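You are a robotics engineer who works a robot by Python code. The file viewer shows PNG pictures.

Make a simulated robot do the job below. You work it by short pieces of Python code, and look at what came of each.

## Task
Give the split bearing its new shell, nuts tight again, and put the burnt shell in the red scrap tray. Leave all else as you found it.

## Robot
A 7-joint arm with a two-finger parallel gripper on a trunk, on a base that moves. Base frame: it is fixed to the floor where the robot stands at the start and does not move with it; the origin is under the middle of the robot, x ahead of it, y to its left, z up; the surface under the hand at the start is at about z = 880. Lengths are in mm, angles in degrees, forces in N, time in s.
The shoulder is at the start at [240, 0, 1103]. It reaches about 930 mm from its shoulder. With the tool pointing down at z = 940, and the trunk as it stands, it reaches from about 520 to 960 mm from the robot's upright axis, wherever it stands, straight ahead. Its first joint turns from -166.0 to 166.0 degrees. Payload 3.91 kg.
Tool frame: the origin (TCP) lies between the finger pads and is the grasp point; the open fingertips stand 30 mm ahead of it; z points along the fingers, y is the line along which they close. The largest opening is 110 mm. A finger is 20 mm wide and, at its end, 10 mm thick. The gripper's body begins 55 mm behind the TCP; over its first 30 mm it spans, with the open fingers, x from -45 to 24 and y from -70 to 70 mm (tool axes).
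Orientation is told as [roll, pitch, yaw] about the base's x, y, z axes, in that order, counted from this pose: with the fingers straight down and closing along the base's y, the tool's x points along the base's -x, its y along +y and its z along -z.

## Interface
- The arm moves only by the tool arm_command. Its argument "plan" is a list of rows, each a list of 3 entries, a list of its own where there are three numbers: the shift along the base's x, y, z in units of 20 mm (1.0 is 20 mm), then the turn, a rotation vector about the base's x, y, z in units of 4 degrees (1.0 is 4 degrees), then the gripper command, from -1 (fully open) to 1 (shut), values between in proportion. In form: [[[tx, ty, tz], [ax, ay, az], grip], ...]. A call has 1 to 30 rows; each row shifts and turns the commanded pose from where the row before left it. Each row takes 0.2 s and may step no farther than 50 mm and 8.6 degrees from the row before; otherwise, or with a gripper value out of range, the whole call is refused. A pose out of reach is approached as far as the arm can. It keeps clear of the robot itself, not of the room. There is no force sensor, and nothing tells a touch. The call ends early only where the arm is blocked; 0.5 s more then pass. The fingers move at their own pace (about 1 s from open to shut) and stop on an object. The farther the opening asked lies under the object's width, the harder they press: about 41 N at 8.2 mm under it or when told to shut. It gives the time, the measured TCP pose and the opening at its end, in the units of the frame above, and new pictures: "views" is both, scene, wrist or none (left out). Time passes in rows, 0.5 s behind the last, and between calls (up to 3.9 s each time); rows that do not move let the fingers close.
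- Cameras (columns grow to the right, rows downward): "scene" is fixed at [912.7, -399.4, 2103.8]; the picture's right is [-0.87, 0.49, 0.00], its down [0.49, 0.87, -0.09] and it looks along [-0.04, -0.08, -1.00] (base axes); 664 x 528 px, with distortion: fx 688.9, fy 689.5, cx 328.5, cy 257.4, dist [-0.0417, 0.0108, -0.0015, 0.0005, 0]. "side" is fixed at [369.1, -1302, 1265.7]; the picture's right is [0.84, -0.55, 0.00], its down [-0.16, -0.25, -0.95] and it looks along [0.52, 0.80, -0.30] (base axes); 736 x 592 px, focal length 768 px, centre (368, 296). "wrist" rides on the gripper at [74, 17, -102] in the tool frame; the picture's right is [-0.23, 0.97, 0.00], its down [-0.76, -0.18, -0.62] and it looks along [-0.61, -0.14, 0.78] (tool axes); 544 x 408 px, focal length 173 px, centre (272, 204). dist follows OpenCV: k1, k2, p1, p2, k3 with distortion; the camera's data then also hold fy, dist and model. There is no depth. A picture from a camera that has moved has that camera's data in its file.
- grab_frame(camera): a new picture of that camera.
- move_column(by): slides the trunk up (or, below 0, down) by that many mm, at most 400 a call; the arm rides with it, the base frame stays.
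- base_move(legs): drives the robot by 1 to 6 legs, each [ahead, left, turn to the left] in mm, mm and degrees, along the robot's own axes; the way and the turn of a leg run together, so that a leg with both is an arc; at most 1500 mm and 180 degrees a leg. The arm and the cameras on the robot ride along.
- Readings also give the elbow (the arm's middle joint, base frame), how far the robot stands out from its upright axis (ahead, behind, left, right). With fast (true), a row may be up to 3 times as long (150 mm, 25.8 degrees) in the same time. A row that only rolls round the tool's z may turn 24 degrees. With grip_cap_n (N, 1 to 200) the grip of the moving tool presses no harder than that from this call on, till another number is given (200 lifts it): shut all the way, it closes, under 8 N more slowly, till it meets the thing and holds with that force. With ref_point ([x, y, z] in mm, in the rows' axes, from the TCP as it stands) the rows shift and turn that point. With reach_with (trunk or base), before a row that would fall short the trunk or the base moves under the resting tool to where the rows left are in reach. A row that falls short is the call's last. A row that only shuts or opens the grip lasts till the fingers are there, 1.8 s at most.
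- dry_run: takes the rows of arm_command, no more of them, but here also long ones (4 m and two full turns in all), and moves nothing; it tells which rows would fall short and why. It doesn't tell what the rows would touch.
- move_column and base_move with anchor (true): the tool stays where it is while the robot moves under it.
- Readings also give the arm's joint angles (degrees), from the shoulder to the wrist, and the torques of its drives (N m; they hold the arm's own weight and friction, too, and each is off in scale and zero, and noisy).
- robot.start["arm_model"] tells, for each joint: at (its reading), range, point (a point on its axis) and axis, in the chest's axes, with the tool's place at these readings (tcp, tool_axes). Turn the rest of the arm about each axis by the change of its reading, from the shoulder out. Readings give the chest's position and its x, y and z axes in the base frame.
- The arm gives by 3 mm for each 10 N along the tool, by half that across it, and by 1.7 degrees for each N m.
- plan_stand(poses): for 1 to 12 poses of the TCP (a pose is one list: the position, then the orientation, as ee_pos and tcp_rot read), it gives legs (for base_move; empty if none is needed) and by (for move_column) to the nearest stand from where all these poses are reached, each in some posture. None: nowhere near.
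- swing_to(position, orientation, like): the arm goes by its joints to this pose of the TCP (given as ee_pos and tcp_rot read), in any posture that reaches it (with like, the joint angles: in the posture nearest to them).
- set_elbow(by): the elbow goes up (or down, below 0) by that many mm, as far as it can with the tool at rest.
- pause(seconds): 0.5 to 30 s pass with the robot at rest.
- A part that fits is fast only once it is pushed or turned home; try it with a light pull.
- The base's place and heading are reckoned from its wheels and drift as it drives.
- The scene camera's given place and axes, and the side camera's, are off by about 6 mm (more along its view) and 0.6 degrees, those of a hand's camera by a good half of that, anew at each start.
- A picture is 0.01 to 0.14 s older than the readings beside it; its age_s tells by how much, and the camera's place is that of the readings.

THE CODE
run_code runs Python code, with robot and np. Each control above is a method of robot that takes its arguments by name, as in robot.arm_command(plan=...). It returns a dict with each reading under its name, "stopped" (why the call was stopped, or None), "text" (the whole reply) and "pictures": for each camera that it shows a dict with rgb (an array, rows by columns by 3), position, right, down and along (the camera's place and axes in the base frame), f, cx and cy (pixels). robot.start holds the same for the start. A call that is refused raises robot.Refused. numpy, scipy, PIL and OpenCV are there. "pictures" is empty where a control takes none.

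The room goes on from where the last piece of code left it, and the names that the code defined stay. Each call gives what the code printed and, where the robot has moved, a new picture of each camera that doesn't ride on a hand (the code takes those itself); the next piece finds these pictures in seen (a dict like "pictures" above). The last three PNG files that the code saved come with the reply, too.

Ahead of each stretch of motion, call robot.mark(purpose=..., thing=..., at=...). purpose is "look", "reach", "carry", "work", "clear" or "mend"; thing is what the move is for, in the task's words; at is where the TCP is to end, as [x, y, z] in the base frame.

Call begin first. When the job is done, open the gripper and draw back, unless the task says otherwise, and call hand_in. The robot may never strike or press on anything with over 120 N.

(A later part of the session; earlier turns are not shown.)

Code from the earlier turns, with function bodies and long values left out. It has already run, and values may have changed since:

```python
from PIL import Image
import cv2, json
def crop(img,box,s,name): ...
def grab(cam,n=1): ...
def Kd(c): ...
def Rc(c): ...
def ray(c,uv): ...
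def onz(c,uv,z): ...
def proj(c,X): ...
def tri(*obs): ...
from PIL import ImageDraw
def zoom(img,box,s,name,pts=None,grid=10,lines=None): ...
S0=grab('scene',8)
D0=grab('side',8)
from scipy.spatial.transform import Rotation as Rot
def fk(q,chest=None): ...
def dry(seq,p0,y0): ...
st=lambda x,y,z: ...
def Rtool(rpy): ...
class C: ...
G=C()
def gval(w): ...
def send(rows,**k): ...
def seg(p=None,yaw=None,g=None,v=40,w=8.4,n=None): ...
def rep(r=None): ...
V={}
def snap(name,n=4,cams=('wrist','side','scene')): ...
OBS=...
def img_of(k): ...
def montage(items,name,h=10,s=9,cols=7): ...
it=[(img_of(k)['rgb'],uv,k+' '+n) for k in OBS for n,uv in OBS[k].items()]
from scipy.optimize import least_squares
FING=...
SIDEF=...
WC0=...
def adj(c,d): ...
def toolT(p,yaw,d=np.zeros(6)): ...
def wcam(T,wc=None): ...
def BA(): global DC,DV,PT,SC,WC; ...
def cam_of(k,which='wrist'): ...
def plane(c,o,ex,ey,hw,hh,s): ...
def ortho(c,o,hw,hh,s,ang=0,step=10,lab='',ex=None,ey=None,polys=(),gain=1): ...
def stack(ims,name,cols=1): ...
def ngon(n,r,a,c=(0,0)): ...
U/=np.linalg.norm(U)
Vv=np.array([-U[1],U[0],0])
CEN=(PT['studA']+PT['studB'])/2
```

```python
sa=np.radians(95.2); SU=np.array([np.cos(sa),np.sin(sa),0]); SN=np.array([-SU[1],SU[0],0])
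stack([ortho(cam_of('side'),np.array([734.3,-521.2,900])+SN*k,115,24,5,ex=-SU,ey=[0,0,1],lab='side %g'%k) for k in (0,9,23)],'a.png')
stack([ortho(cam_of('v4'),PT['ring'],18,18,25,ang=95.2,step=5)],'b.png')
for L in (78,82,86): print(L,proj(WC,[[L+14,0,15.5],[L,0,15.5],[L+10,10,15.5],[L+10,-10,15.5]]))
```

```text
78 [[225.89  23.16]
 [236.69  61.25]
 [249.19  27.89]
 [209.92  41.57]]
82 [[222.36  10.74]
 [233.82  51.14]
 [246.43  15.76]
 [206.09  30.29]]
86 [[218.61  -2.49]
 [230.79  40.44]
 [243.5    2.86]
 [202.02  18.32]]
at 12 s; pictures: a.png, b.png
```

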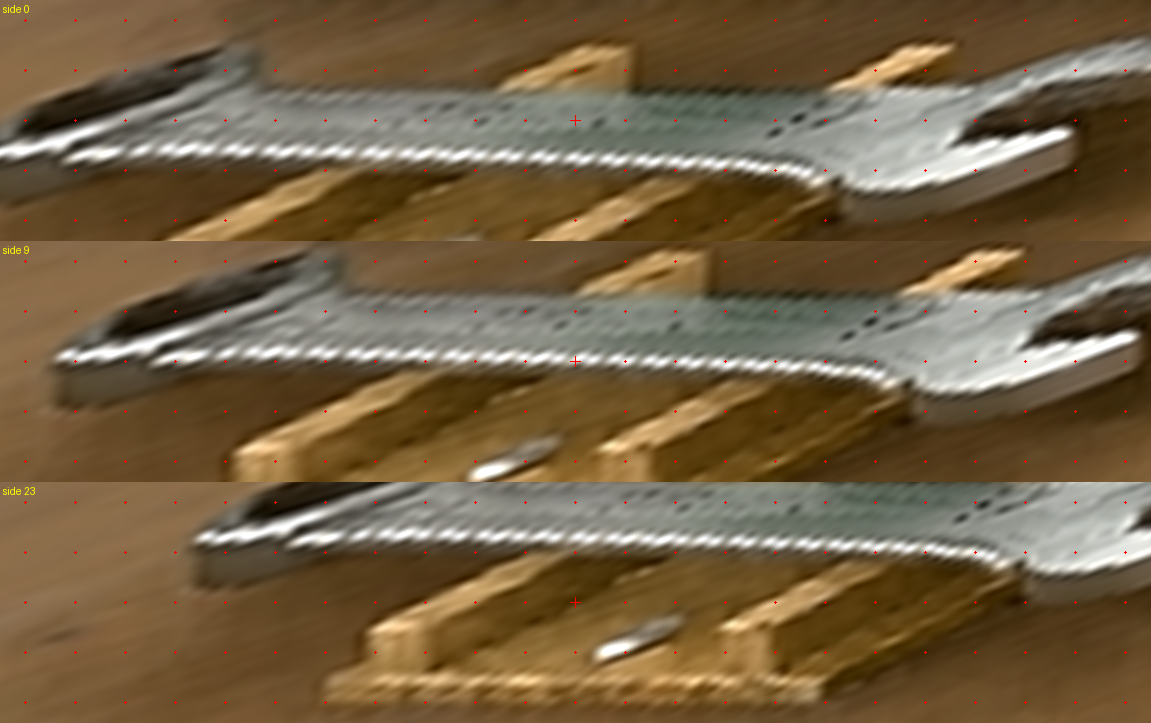

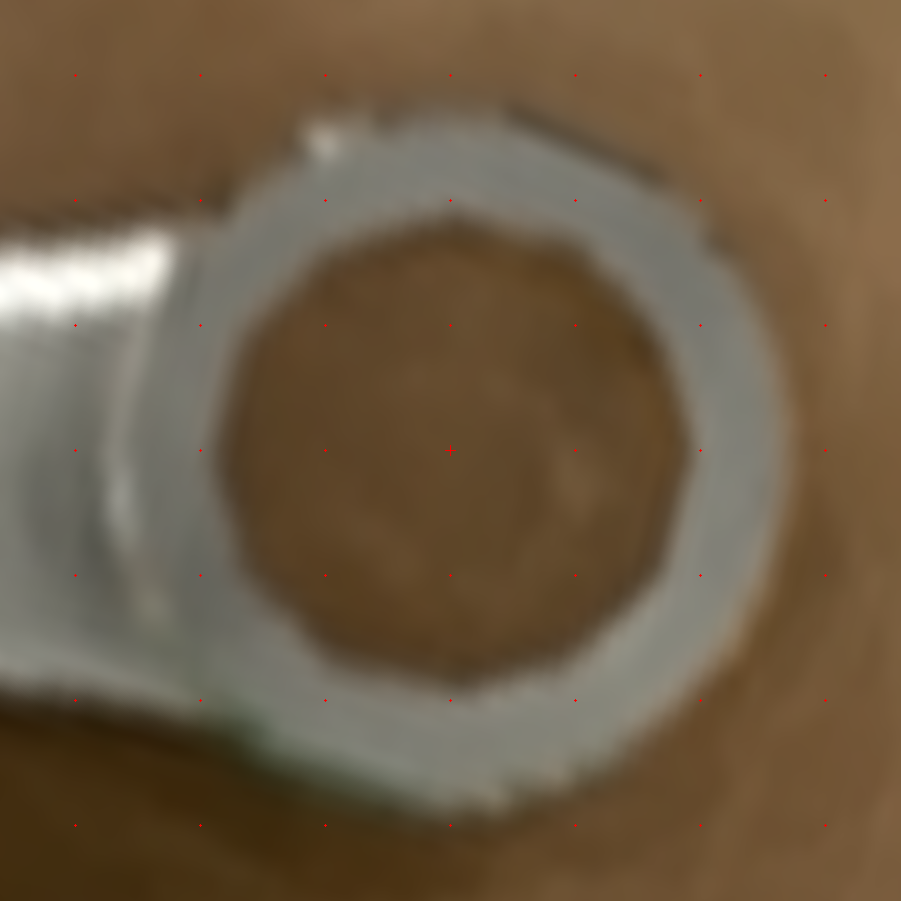

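```python
SPG=np.array([733.4,-510.8,920.]); SPY=275.2
robot.mark(purpose='reach',thing='spanner',at=list(SPG))
send(seg([733.4,-510.8,945],SPY,34,v=25)+seg(SPG,v=13)); rep(); snap('v5')
send(seg(g=0)); rep(); snap('v6')
zoom(V['v5']['wrist'],(140,0,420,260),4,'a.png',grid=20); zoom(V['v6']['wrist'],(140,0,420,260),4,'b.png',grid=20); zoom(V['v6']['side'],(190,290,330,415),8,'c.png')
```

```text
t 13.5 cmd [ 733.4 -510.8  920. ] 275.2 | err [ 0.5  0.  -0.1] rot [-0.1, 0.1] -0.4 open 34.2 
   q [-71.8, 105.8, 91.6, 139.7, 80.7, 77.1, -161.5] tq [0.09, 8.76, -7.09, -4.34, -0.13, -0.14, -0.08] chest [320.1, -518.3, 1103.0]
t 14.3 cmd [ 733.4 -510.8  920. ] 275.2 | err [ 0.7 -0.1  0.2] rot [-0.1, 0.0] 0.1 open 16.9 
   q [-71.8, 105.8, 91.6, 139.7, 80.7, 77.1, -162.0] tq [0.52, 8.56, -6.57, -4.59, -0.04, -0.09, -0.03] chest [320.0, -518.3, 1103.0]
at 14 s; pictures: scene, side, a.png, b.png, c.png
```

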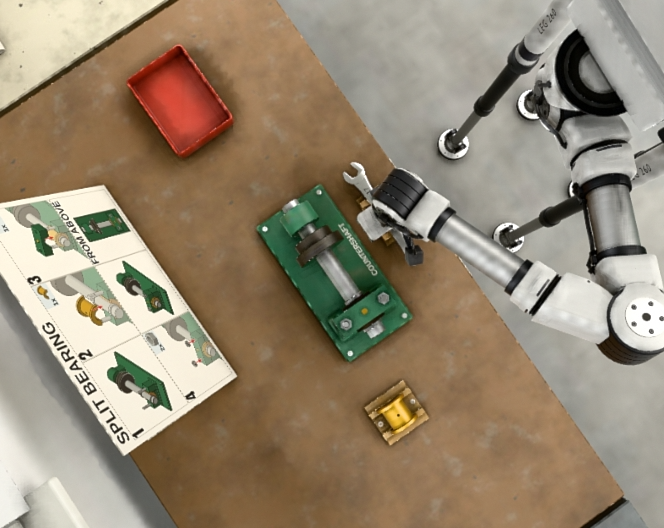

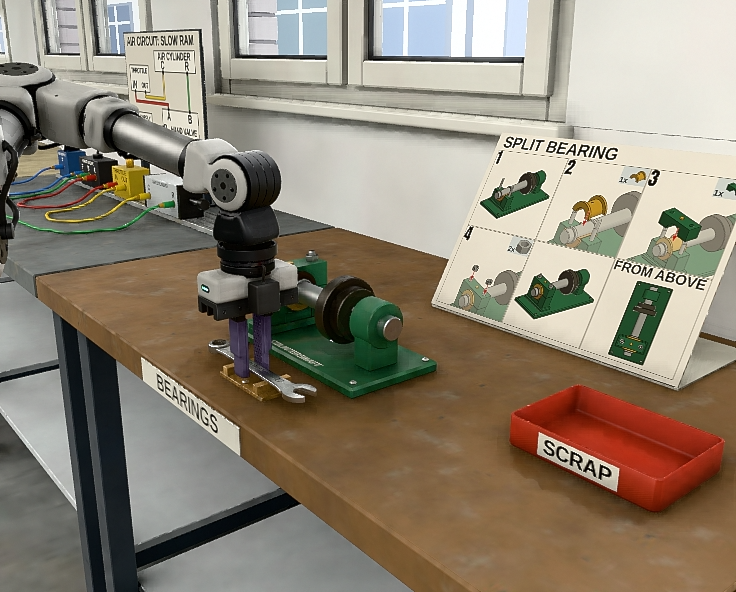

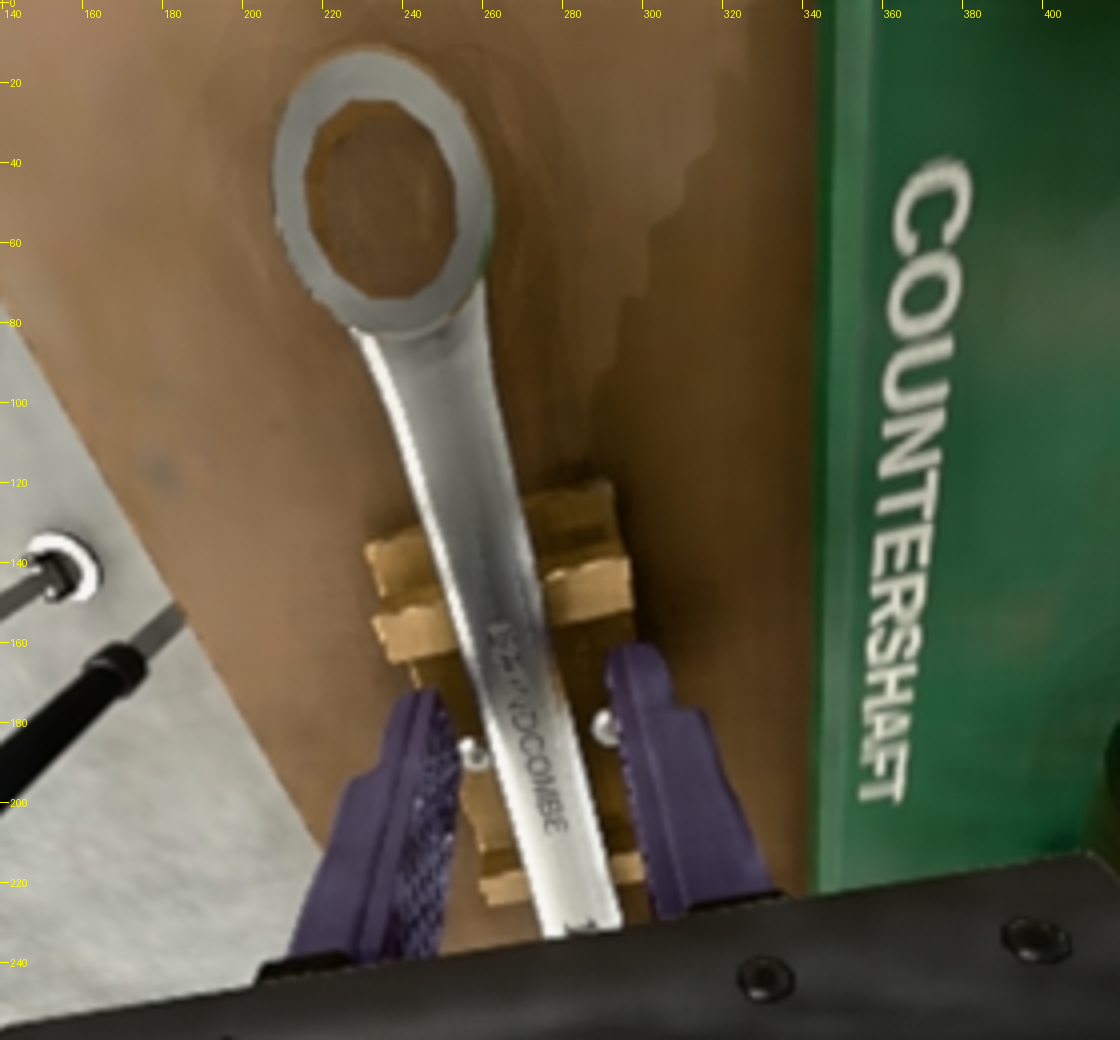

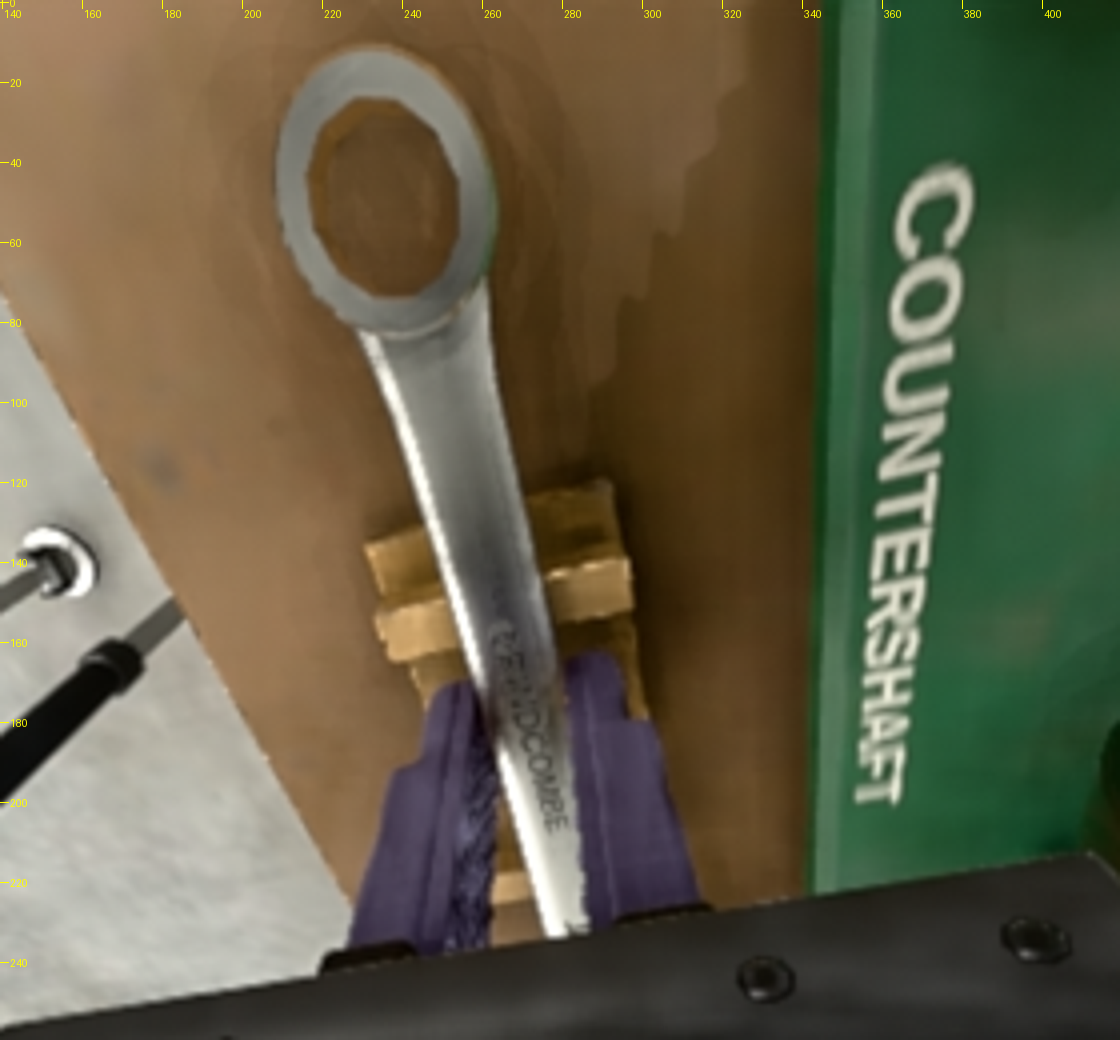

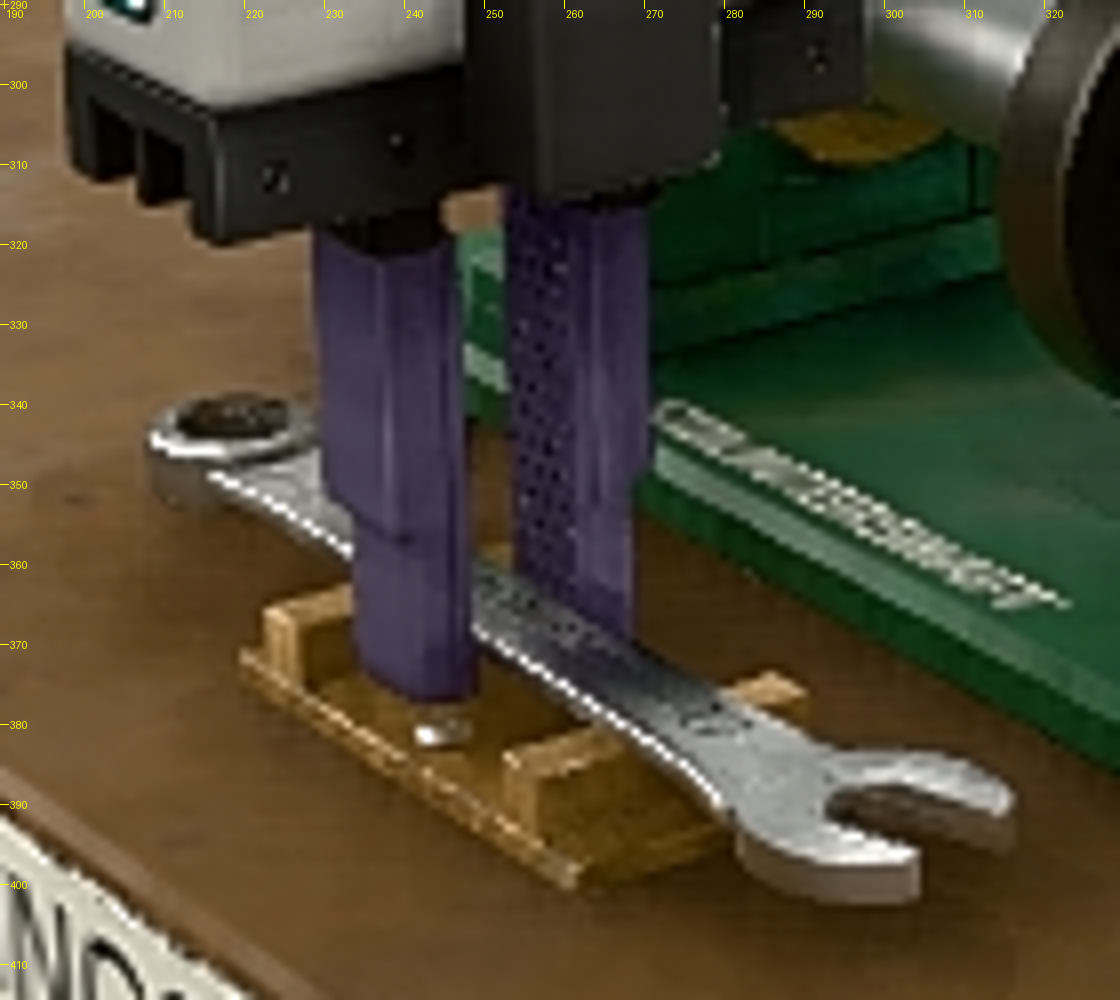

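```python
def toolortho(img,o,hw,hh,s,**k):
    # view from above, tool +x to the right, tool -y up
    return ortho(dict(WC,rgb=img),o,hw,hh,s,ex=[1,0,0],ey=[0,-1,0],**k)
RING=np.array([82.,0.5,16])
def ringpos(xy,zbot,yaw):  # TCP for ring centre at xy with ring underside at zbot
    R=Rtool([0,0,yaw]); return np.array([xy[0],xy[1],zbot+9])-R@RING
A=PT['studA'][:2].copy(); B=PT['studB'][:2].copy()
tgt=ringpos(A,1000,184.5)
robot.mark(purpose='carry',thing='spanner to the near nut',at=list(ringpos(A,983,184.5)))
rows=seg(SPG+[0,0,12],n=1)+seg(SPG+[0,0,45],n=1)+seg(ringpos([745,-422],1004,240),240)+seg(ringpos([795,-400],1008,200),200)+seg(tgt,184.5,n=3)
send(rows); rep(); robot.pause(seconds=.5); snap('v7',6)
stack([toolortho(V[k]['wrist']['rgb'],RING,20,20,14,step=5,lab=k) for k in('v6','v7')],'a.png',2); zoom(V['v7']['wrist'],(100,0,460,260),3.5,'b.png',grid=20); zoom(V['v7']['side'],(130,190,340,320),6,'c.png')
```

```text
t 17.8 cmd [ 734.17 -400.32 1025.  ] 184.5 | err [0.63 0.52 1.2 ] rot [0.2, 0.0] -0.1 open 16.9 
   q [-87.9, 97.4, 70.9, 131.7, 71.5, 98.8, -51.3] tq [0.87, 9.74, -7.48, -5.64, -0.08, -0.08, -0.1] chest [321.6, -518.2, 1105.4]
at 18 s; pictures: scene, side, a.png, b.png, c.png
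```

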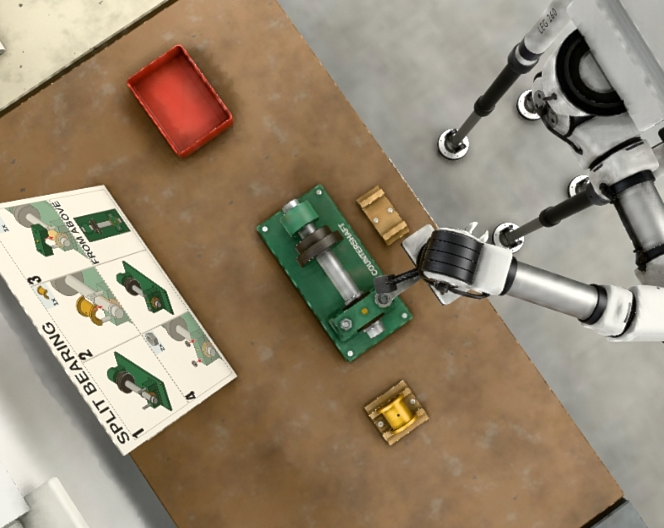

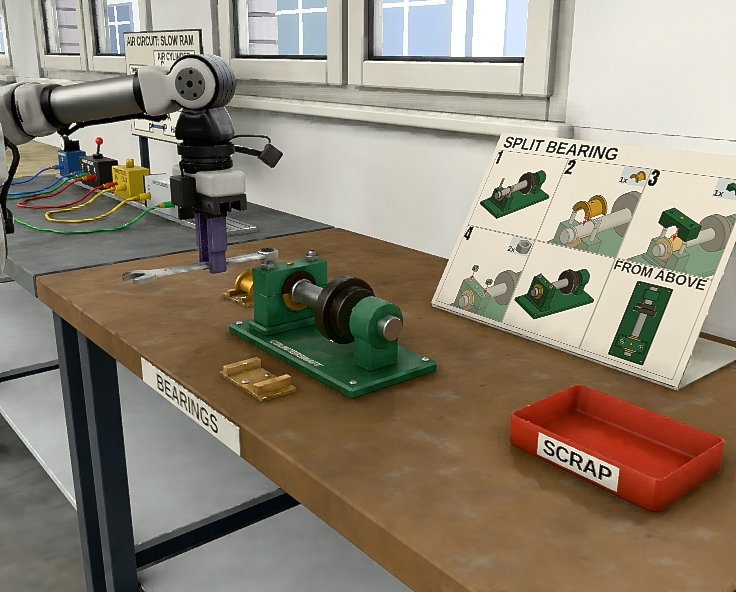

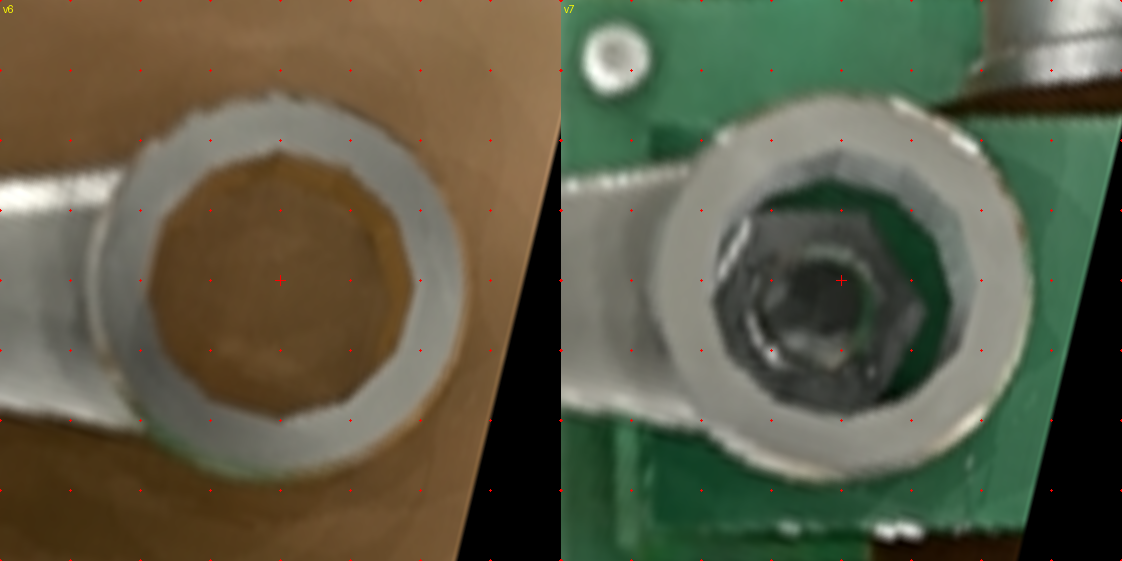

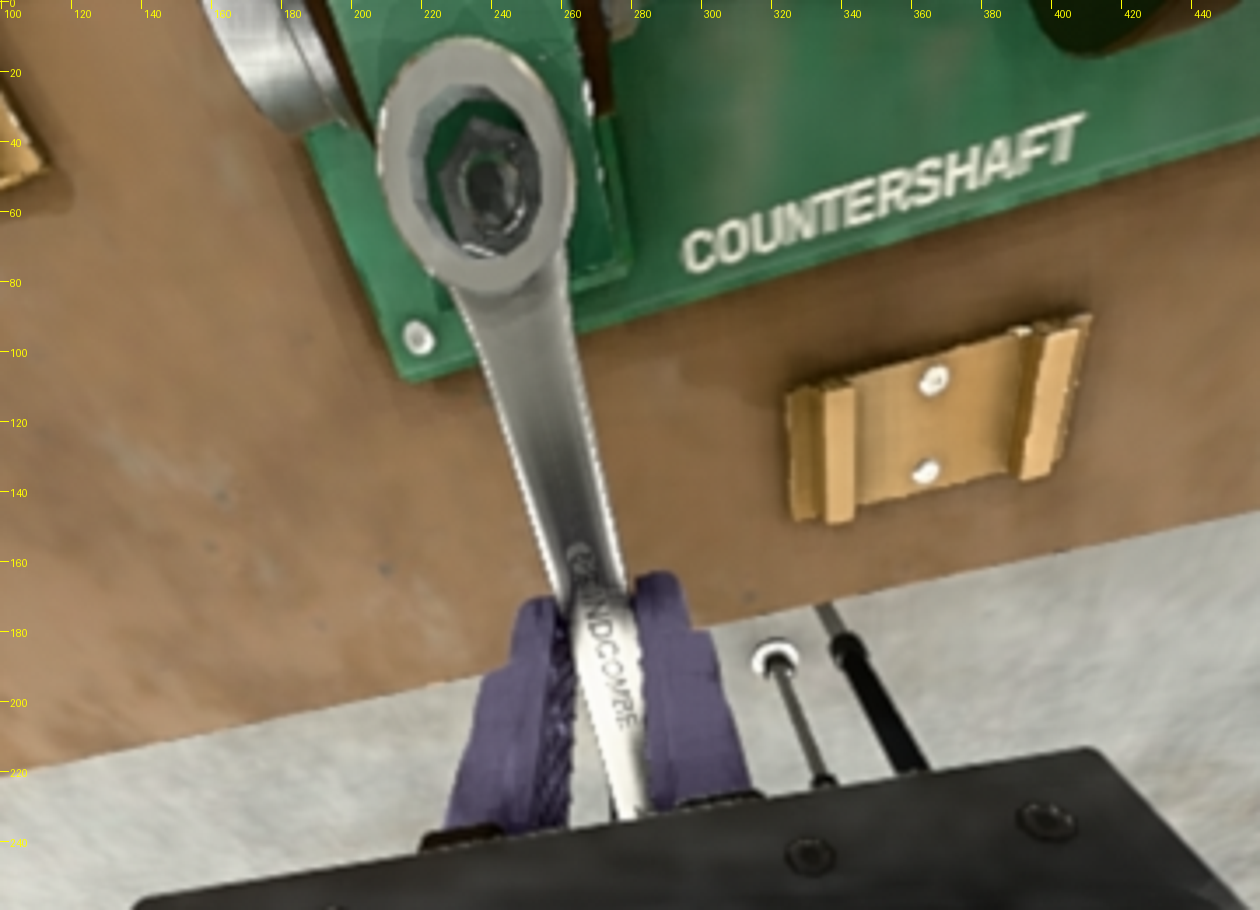

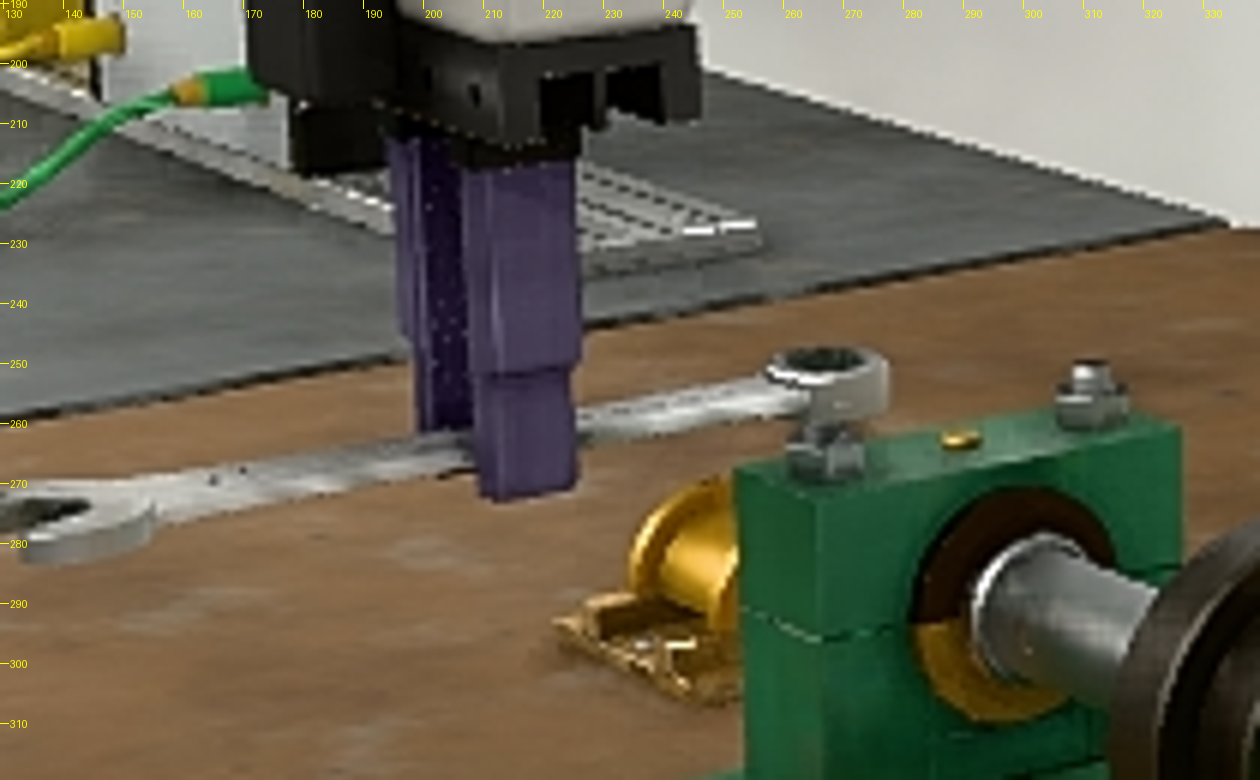

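```python
im=V['v7']['wrist']['rgb']
stack([toolortho(im,[82,0.5,16],15,15,20,step=5,polys=[ngon(12,9.4,0,(0.1,0))]),toolortho(im,[82,0.5,25],15,15,20,step=5,polys=[ngon(12,9.4,0,(0.1,0))]),toolortho(im,[82,0.5,34.6],15,15,20,step=5,gain=1.6,polys=[ngon(6,9.81,0,(0,0))]),toolortho(im,[82,0.5,29],15,15,20,step=5,gain=1.6)],'a.png',2)
stack([toolortho(im,[82,0.5,43],30,30,14,step=5,gain=1.3)],'b.png')
```

```text
at 18 s; pictures: a.png, b.png
```

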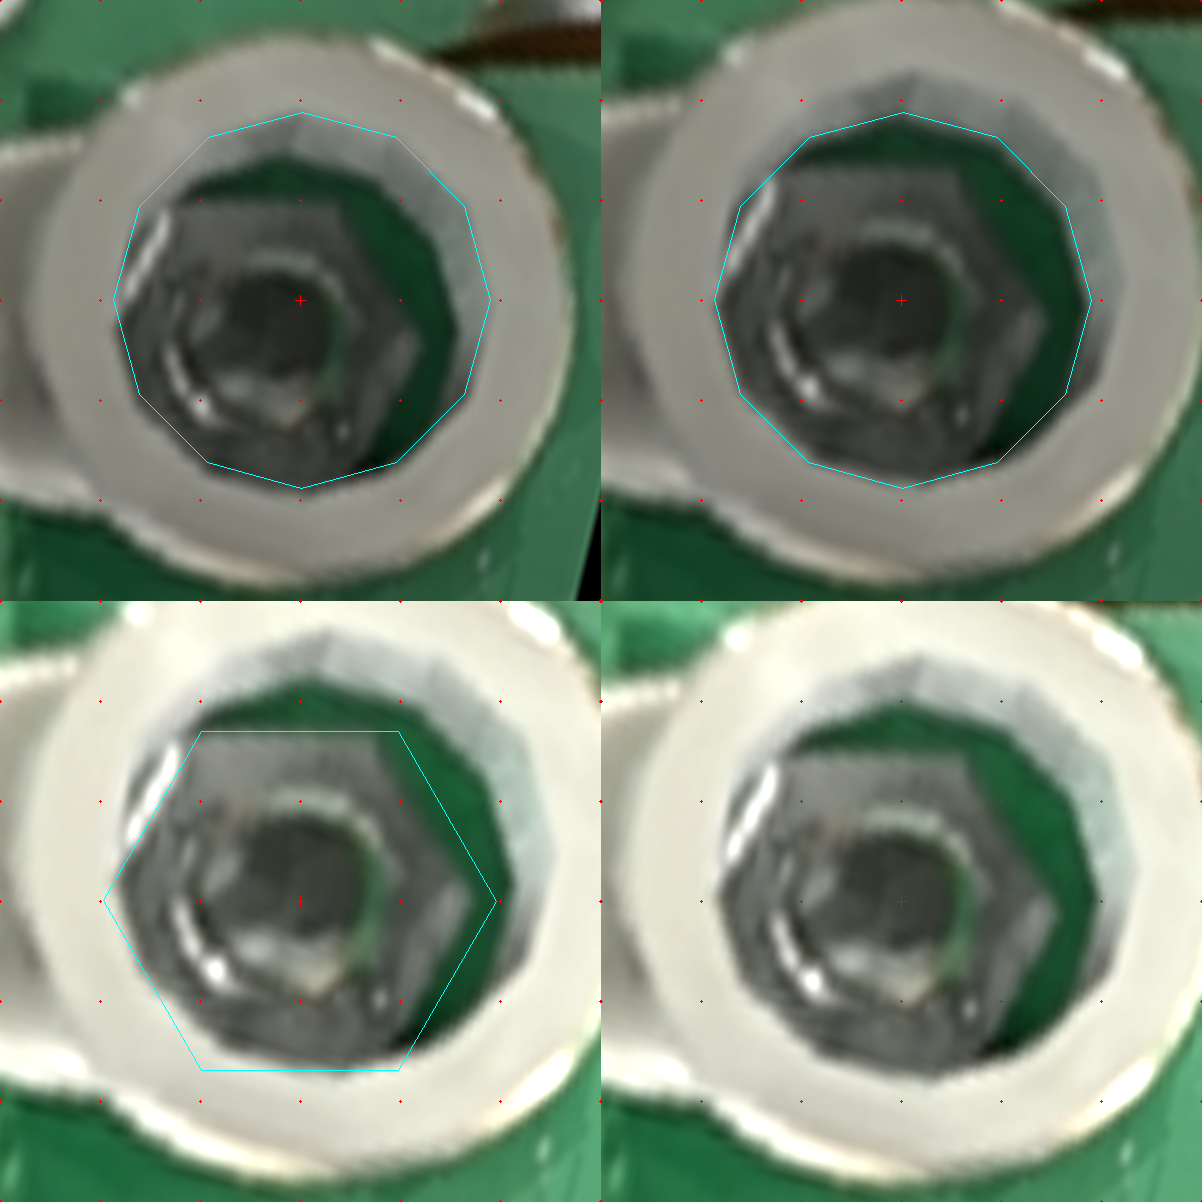

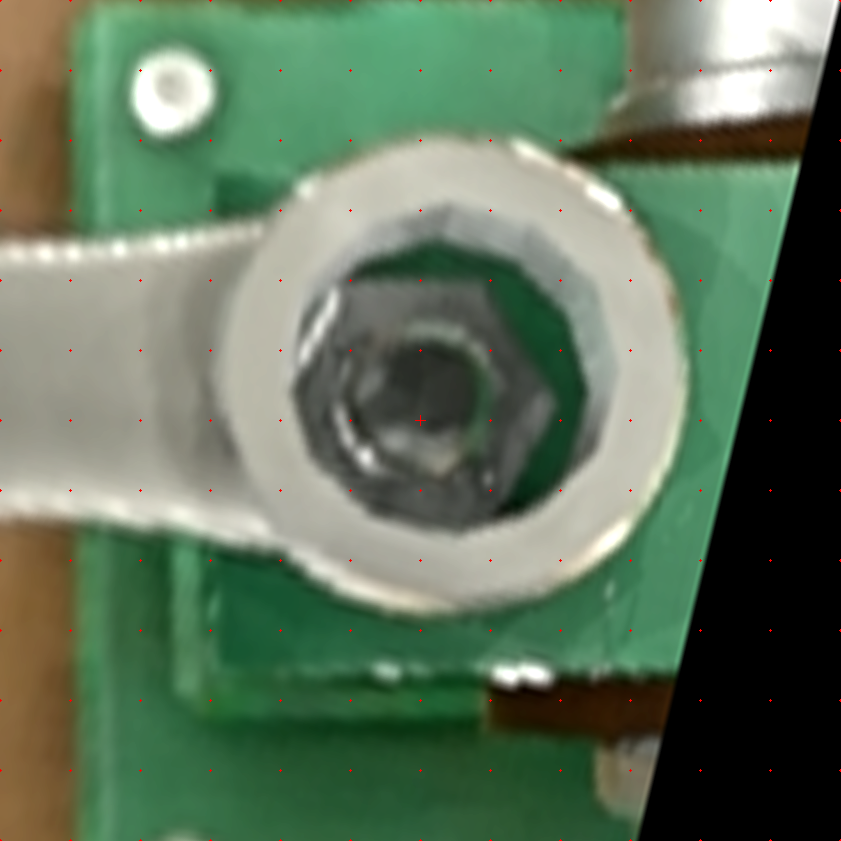

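```python
def ringxy(): return (G.p+Rtool([0,0,G.yaw])@RING)[:2]
def tv(dx,dup,yaw=None):
    R=Rtool([0,0,G.yaw if yaw is None else yaw]); return (R@np.array([dx,-dup,0]))[:2]
A1=A+tv(-0.95,-0.2); print(A1)
robot.mark(purpose='work',thing='spanner ring onto the near nut',at=list(ringpos(A1,983,184.5)))
send(seg(ringpos(A1,993,184.5),n=2)+seg(ringpos(A1,988,184.5),n=3)); rep(); snap('v8',6)
def ringview(k,name='a.png',zn=990.4):
    v=V[k]; im=v['wrist']['rgb']; c=cam_of(k,'side')
    rp=v['p']+Rtool([0,0,v['yaw']])@RING; ex=Rc(DC)[0]; ex=ex/np.linalg.norm(ex)
    stack([toolortho(im,[82,0.5,16],15,15,20,step=5,polys=[ngon(12,9.4,0,(0.1,0))],lab=k),toolortho(im,[82,0.5,v['p'][2]-zn],15,15,20,step=5,gain=1.6,polys=[ngon(6,9.81,0,(0,0))]),
       ortho(c,np.r_[rp[:2],990],30,30,10,ex=ex,ey=[0,0,1],step=10,polys=[[(-13.6,rp[2]-990),(13.6,rp[2]-990),(13.6,rp[2]-999),(-13.6,rp[2]-999),(-13.6,rp[2]-990)]]),
       Image.fromarray(im).crop((130,0,390,260)).resize((600,600),Image.BICUBIC)],name,2)
ringview('v8'); ringview('v7','b.png')
```

```text
[ 815.03 -394.66]
t 19.5 cmd [ 733.24 -400.59 1013.  ] 184.5 | err [ 0.66  1.79 -0.1 ] rot [0.1, 0.0] 0.0 open 16.9 
   q [-88.2, 96.6, 72.6, 132.7, 73.2, 98.0, -51.4] tq [0.28, 9.59, -7.94, -5.48, -0.02, -0.14, -0.08] chest [321.5, -518.3, 1105.4]
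at 20 s; pictures: scene, side, a.png, b.png
```

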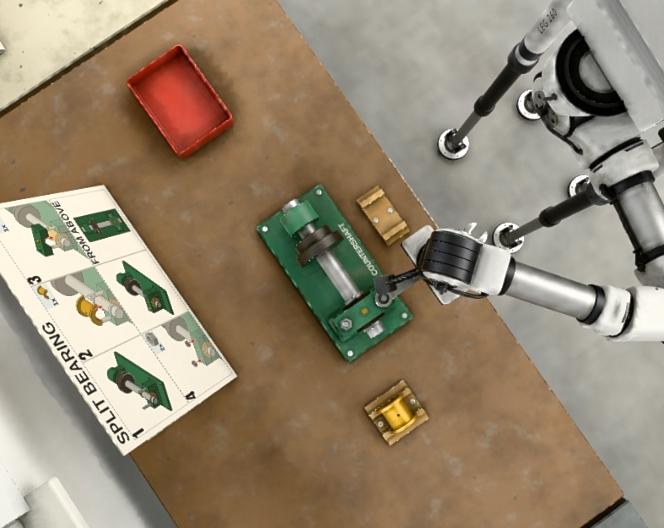

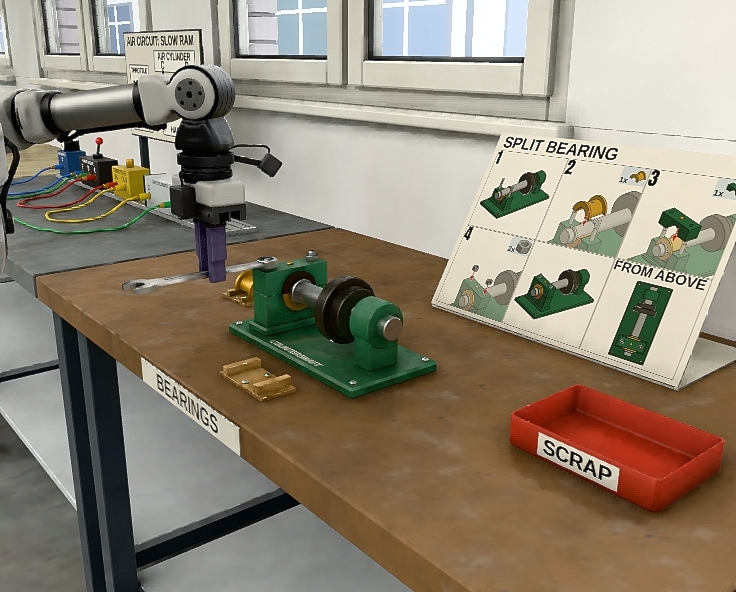

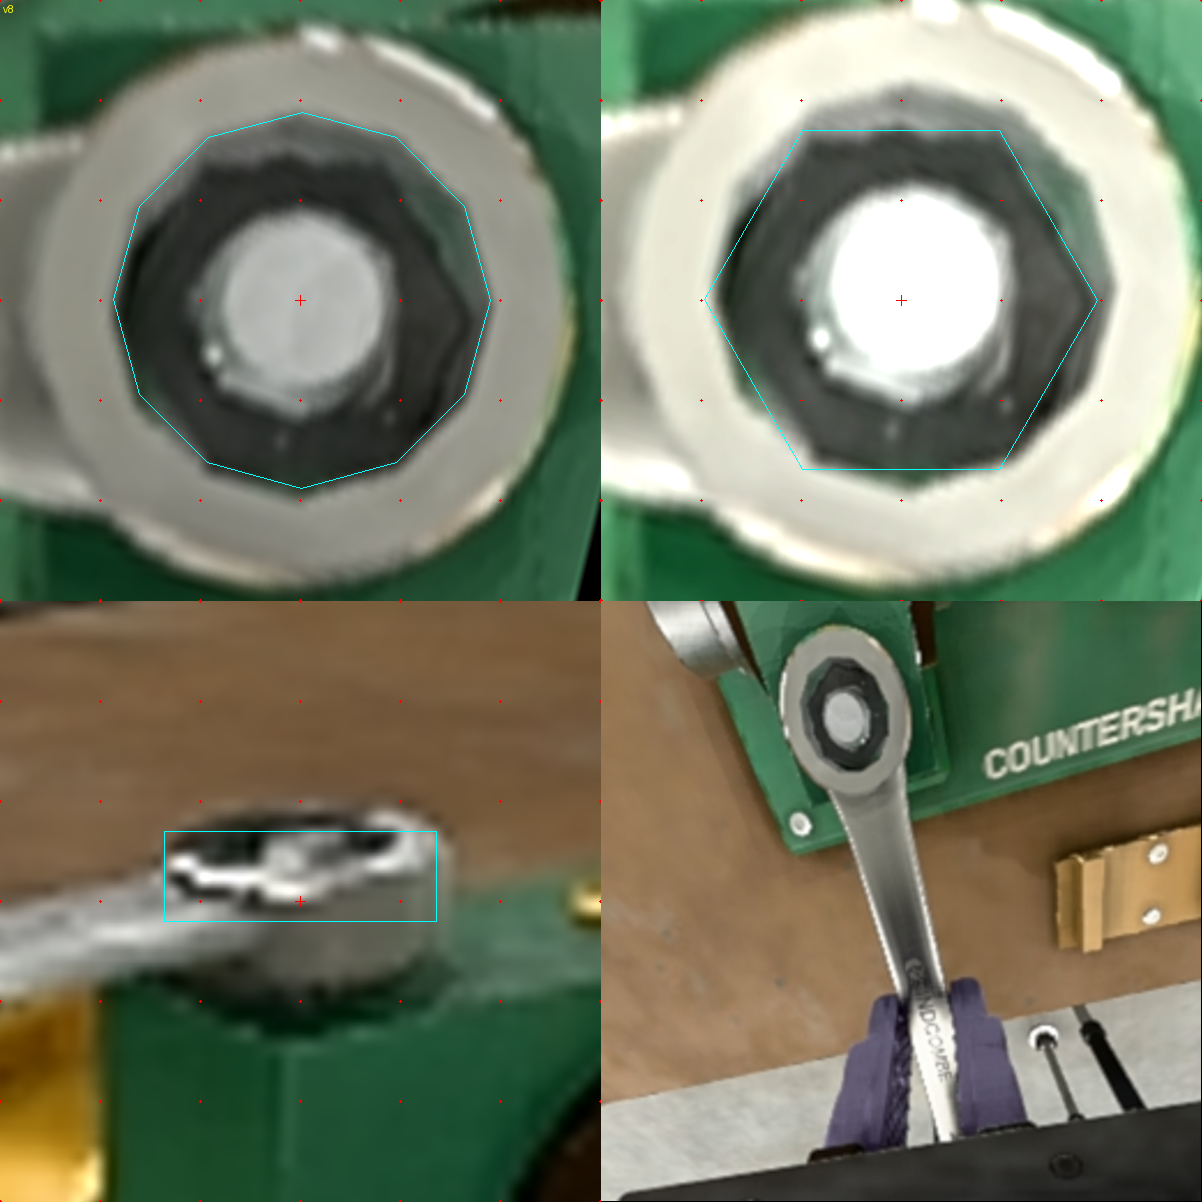

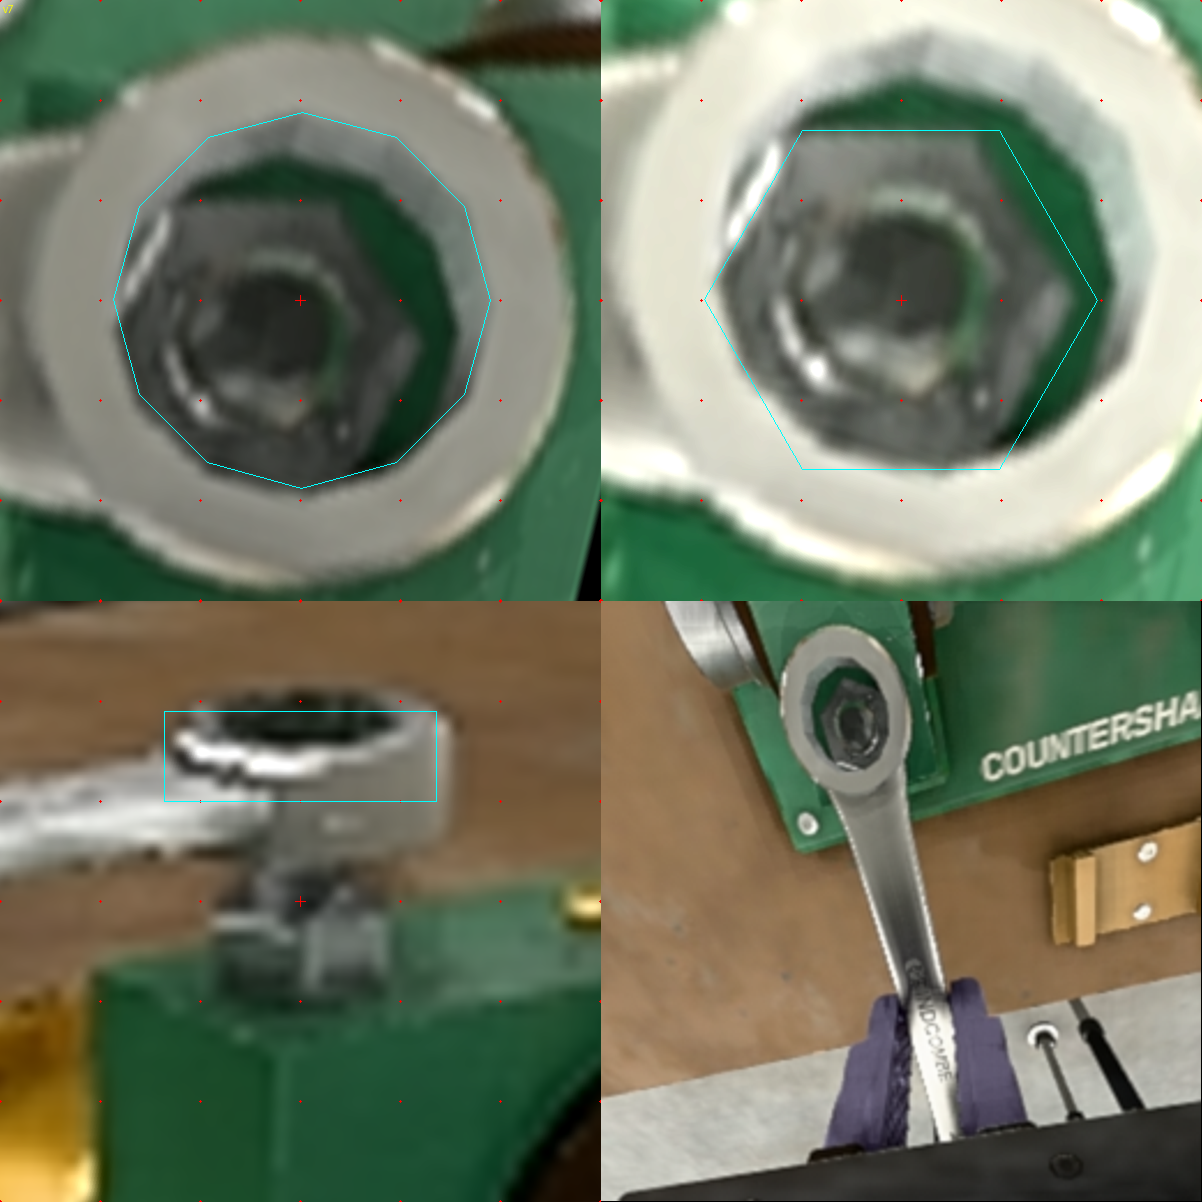

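```python
def arc(xy,zb,yaw1,step=2.):
    rows=[];y0=G.yaw;n=max(1,int(np.ceil(abs(yaw1-y0)/step-1e-9)))
    for i in range(1,n+1):
        y=y0+(yaw1-y0)*i/n; rows+=seg(ringpos(xy,zb,y),y,n=1)
    return rows
def lag(r=None):
    r=r or G.r; F=fk(r['joint angles'],np.array(r['chest position'])); R=Rtool([0,0,G.yaw])
    print('   tool-frame err (reading)',R.T@(np.array(r['ee_pos'])-G.p),'fk',R.T@(F[:3,3]-G.p),'fk rot',np.degrees(Rot.from_matrix(F[:3,:3]@R.T).as_rotvec()))
lag()
ZB=985.
robot.mark(purpose='work',thing='loosen the near nut with the spanner',at=list(ringpos(A1,ZB,229.5)))
send(seg(ringpos(A1,ZB,184.5),n=2)+arc(A1,ZB,192.5)); rep(); lag(); snap('v9',4); ringview('v9')
```

```text
tool-frame err (reading) [ 0.8  -1.73  0.1 ] fk [ 1.52 -1.94  0.07] fk rot [-0.06 -0.04  0.19]
t 21.0 cmd [ 734.86 -411.92 1010.  ] 192.5 | err [ 0.14  1.92 -0.3 ] rot [0.2, 0.3] -0.6 open 16.9 
   q [-87.1, 97.8, 73.4, 133.4, 73.1, 96.3, -60.4] tq [-0.24, 9.69, -7.34, -4.63, -0.41, -0.14, -0.05] chest [321.6, -518.3, 1105.4]
   tool-frame err (reading) [ 0.55 -1.84  0.3 ] fk [ 2.02 -2.28 -0.11] fk rot [ 0.06 -0.3  -0.49]
at 21 s; pictures: scene, side, a.png
```

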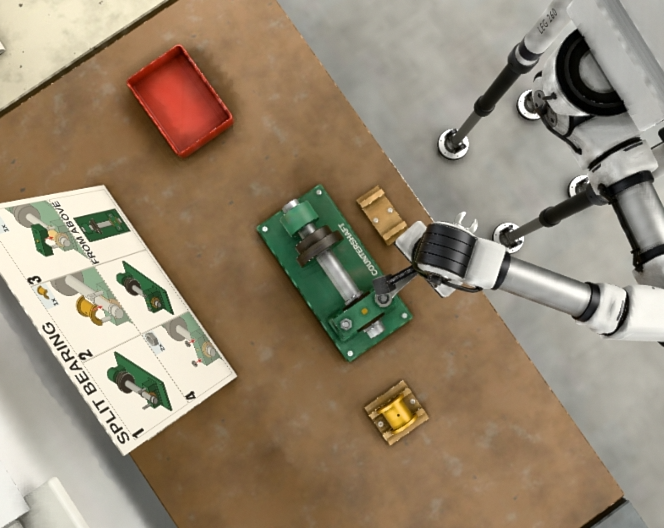

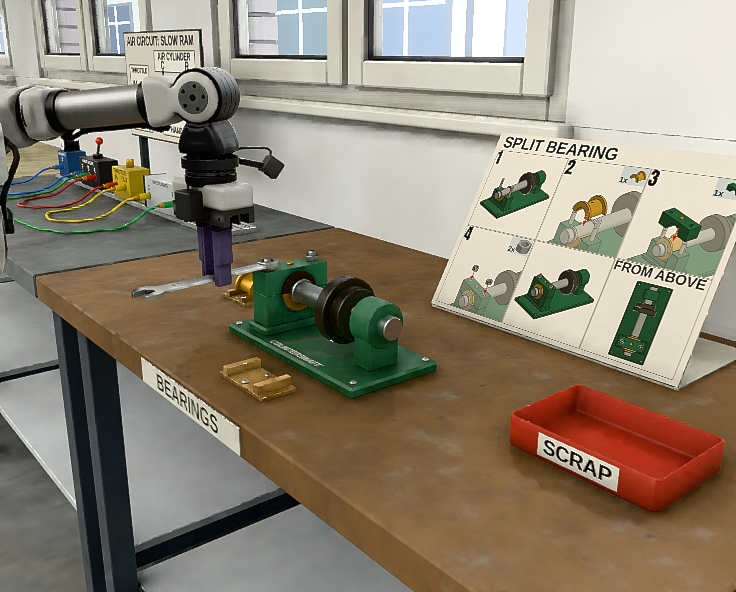

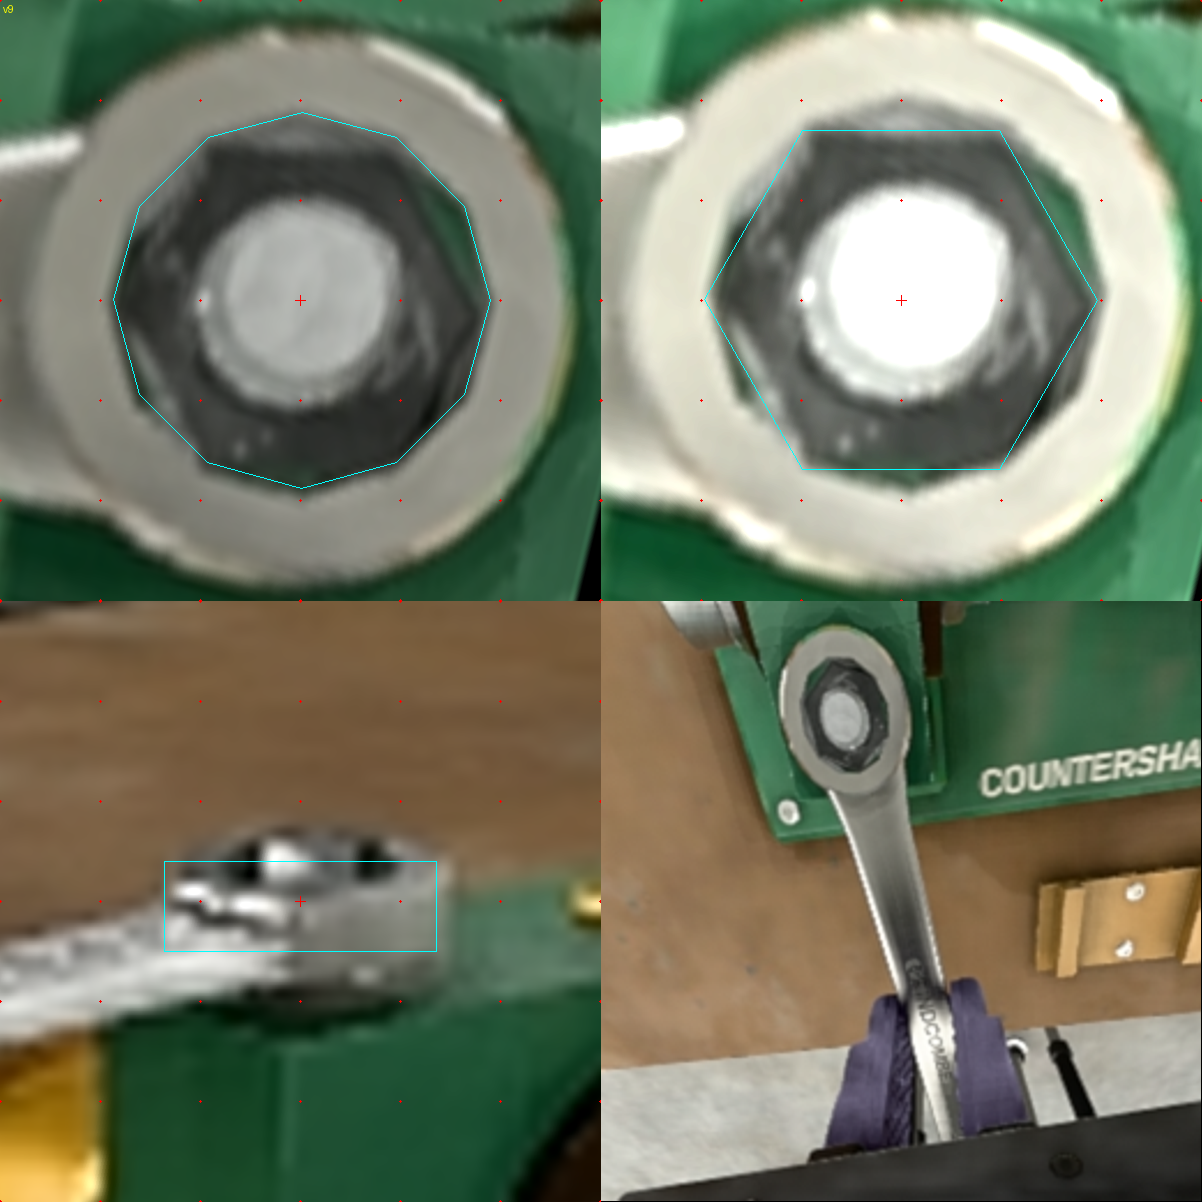

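```python
robot.mark(purpose='work',thing='loosen the near nut with the spanner',at=list(ringpos(A1,ZB,244.5)))
send(arc(A1,ZB,208.5,4)); rep(); lag(); snap('v10',4)
send(arc(A1,ZB,244.5,6)); rep(); lag(); snap('v11',4); ringview('v10'); ringview('v11','b.png')
```

```text
t 22.2 cmd [ 742.73 -433.34 1010.  ] 208.5 | err [-0.13  0.74  0.3 ] rot [-0.1, 0.2] -0.2 open 16.9 
   q [-83.8, 101.2, 74.9, 133.1, 71.7, 93.2, -79.8] tq [0.3, 8.77, -7.42, -5.96, -0.6, 0.18, -0.06] chest [321.5, -518.5, 1105.4]
   tool-frame err (reading) [ 0.24 -0.71 -0.3 ] fk [ 2.26 -1.14  0.05] fk rot [ 0.2  -0.07  0.01]
t 23.8 cmd [ 779.28 -468.45 1010.  ] 244.5 | err [ 0.62 -0.65 -0.2 ] rot [0.0, 0.1] -0.3 open 16.9 
   q [-75.7, 108.0, 79.7, 128.1, 69.7, 86.7, -117.8] tq [-0.57, 9.13, -6.89, -6.63, -0.38, 0.42, -0.24] chest [321.6, -518.4, 1105.4]
   tool-frame err (reading) [-0.32  0.84  0.2 ] fk [2.37 0.57 0.48] fk rot [ 0.03 -0.11 -0.16]
at 24 s; pictures: scene, side, a.png, b.png
```

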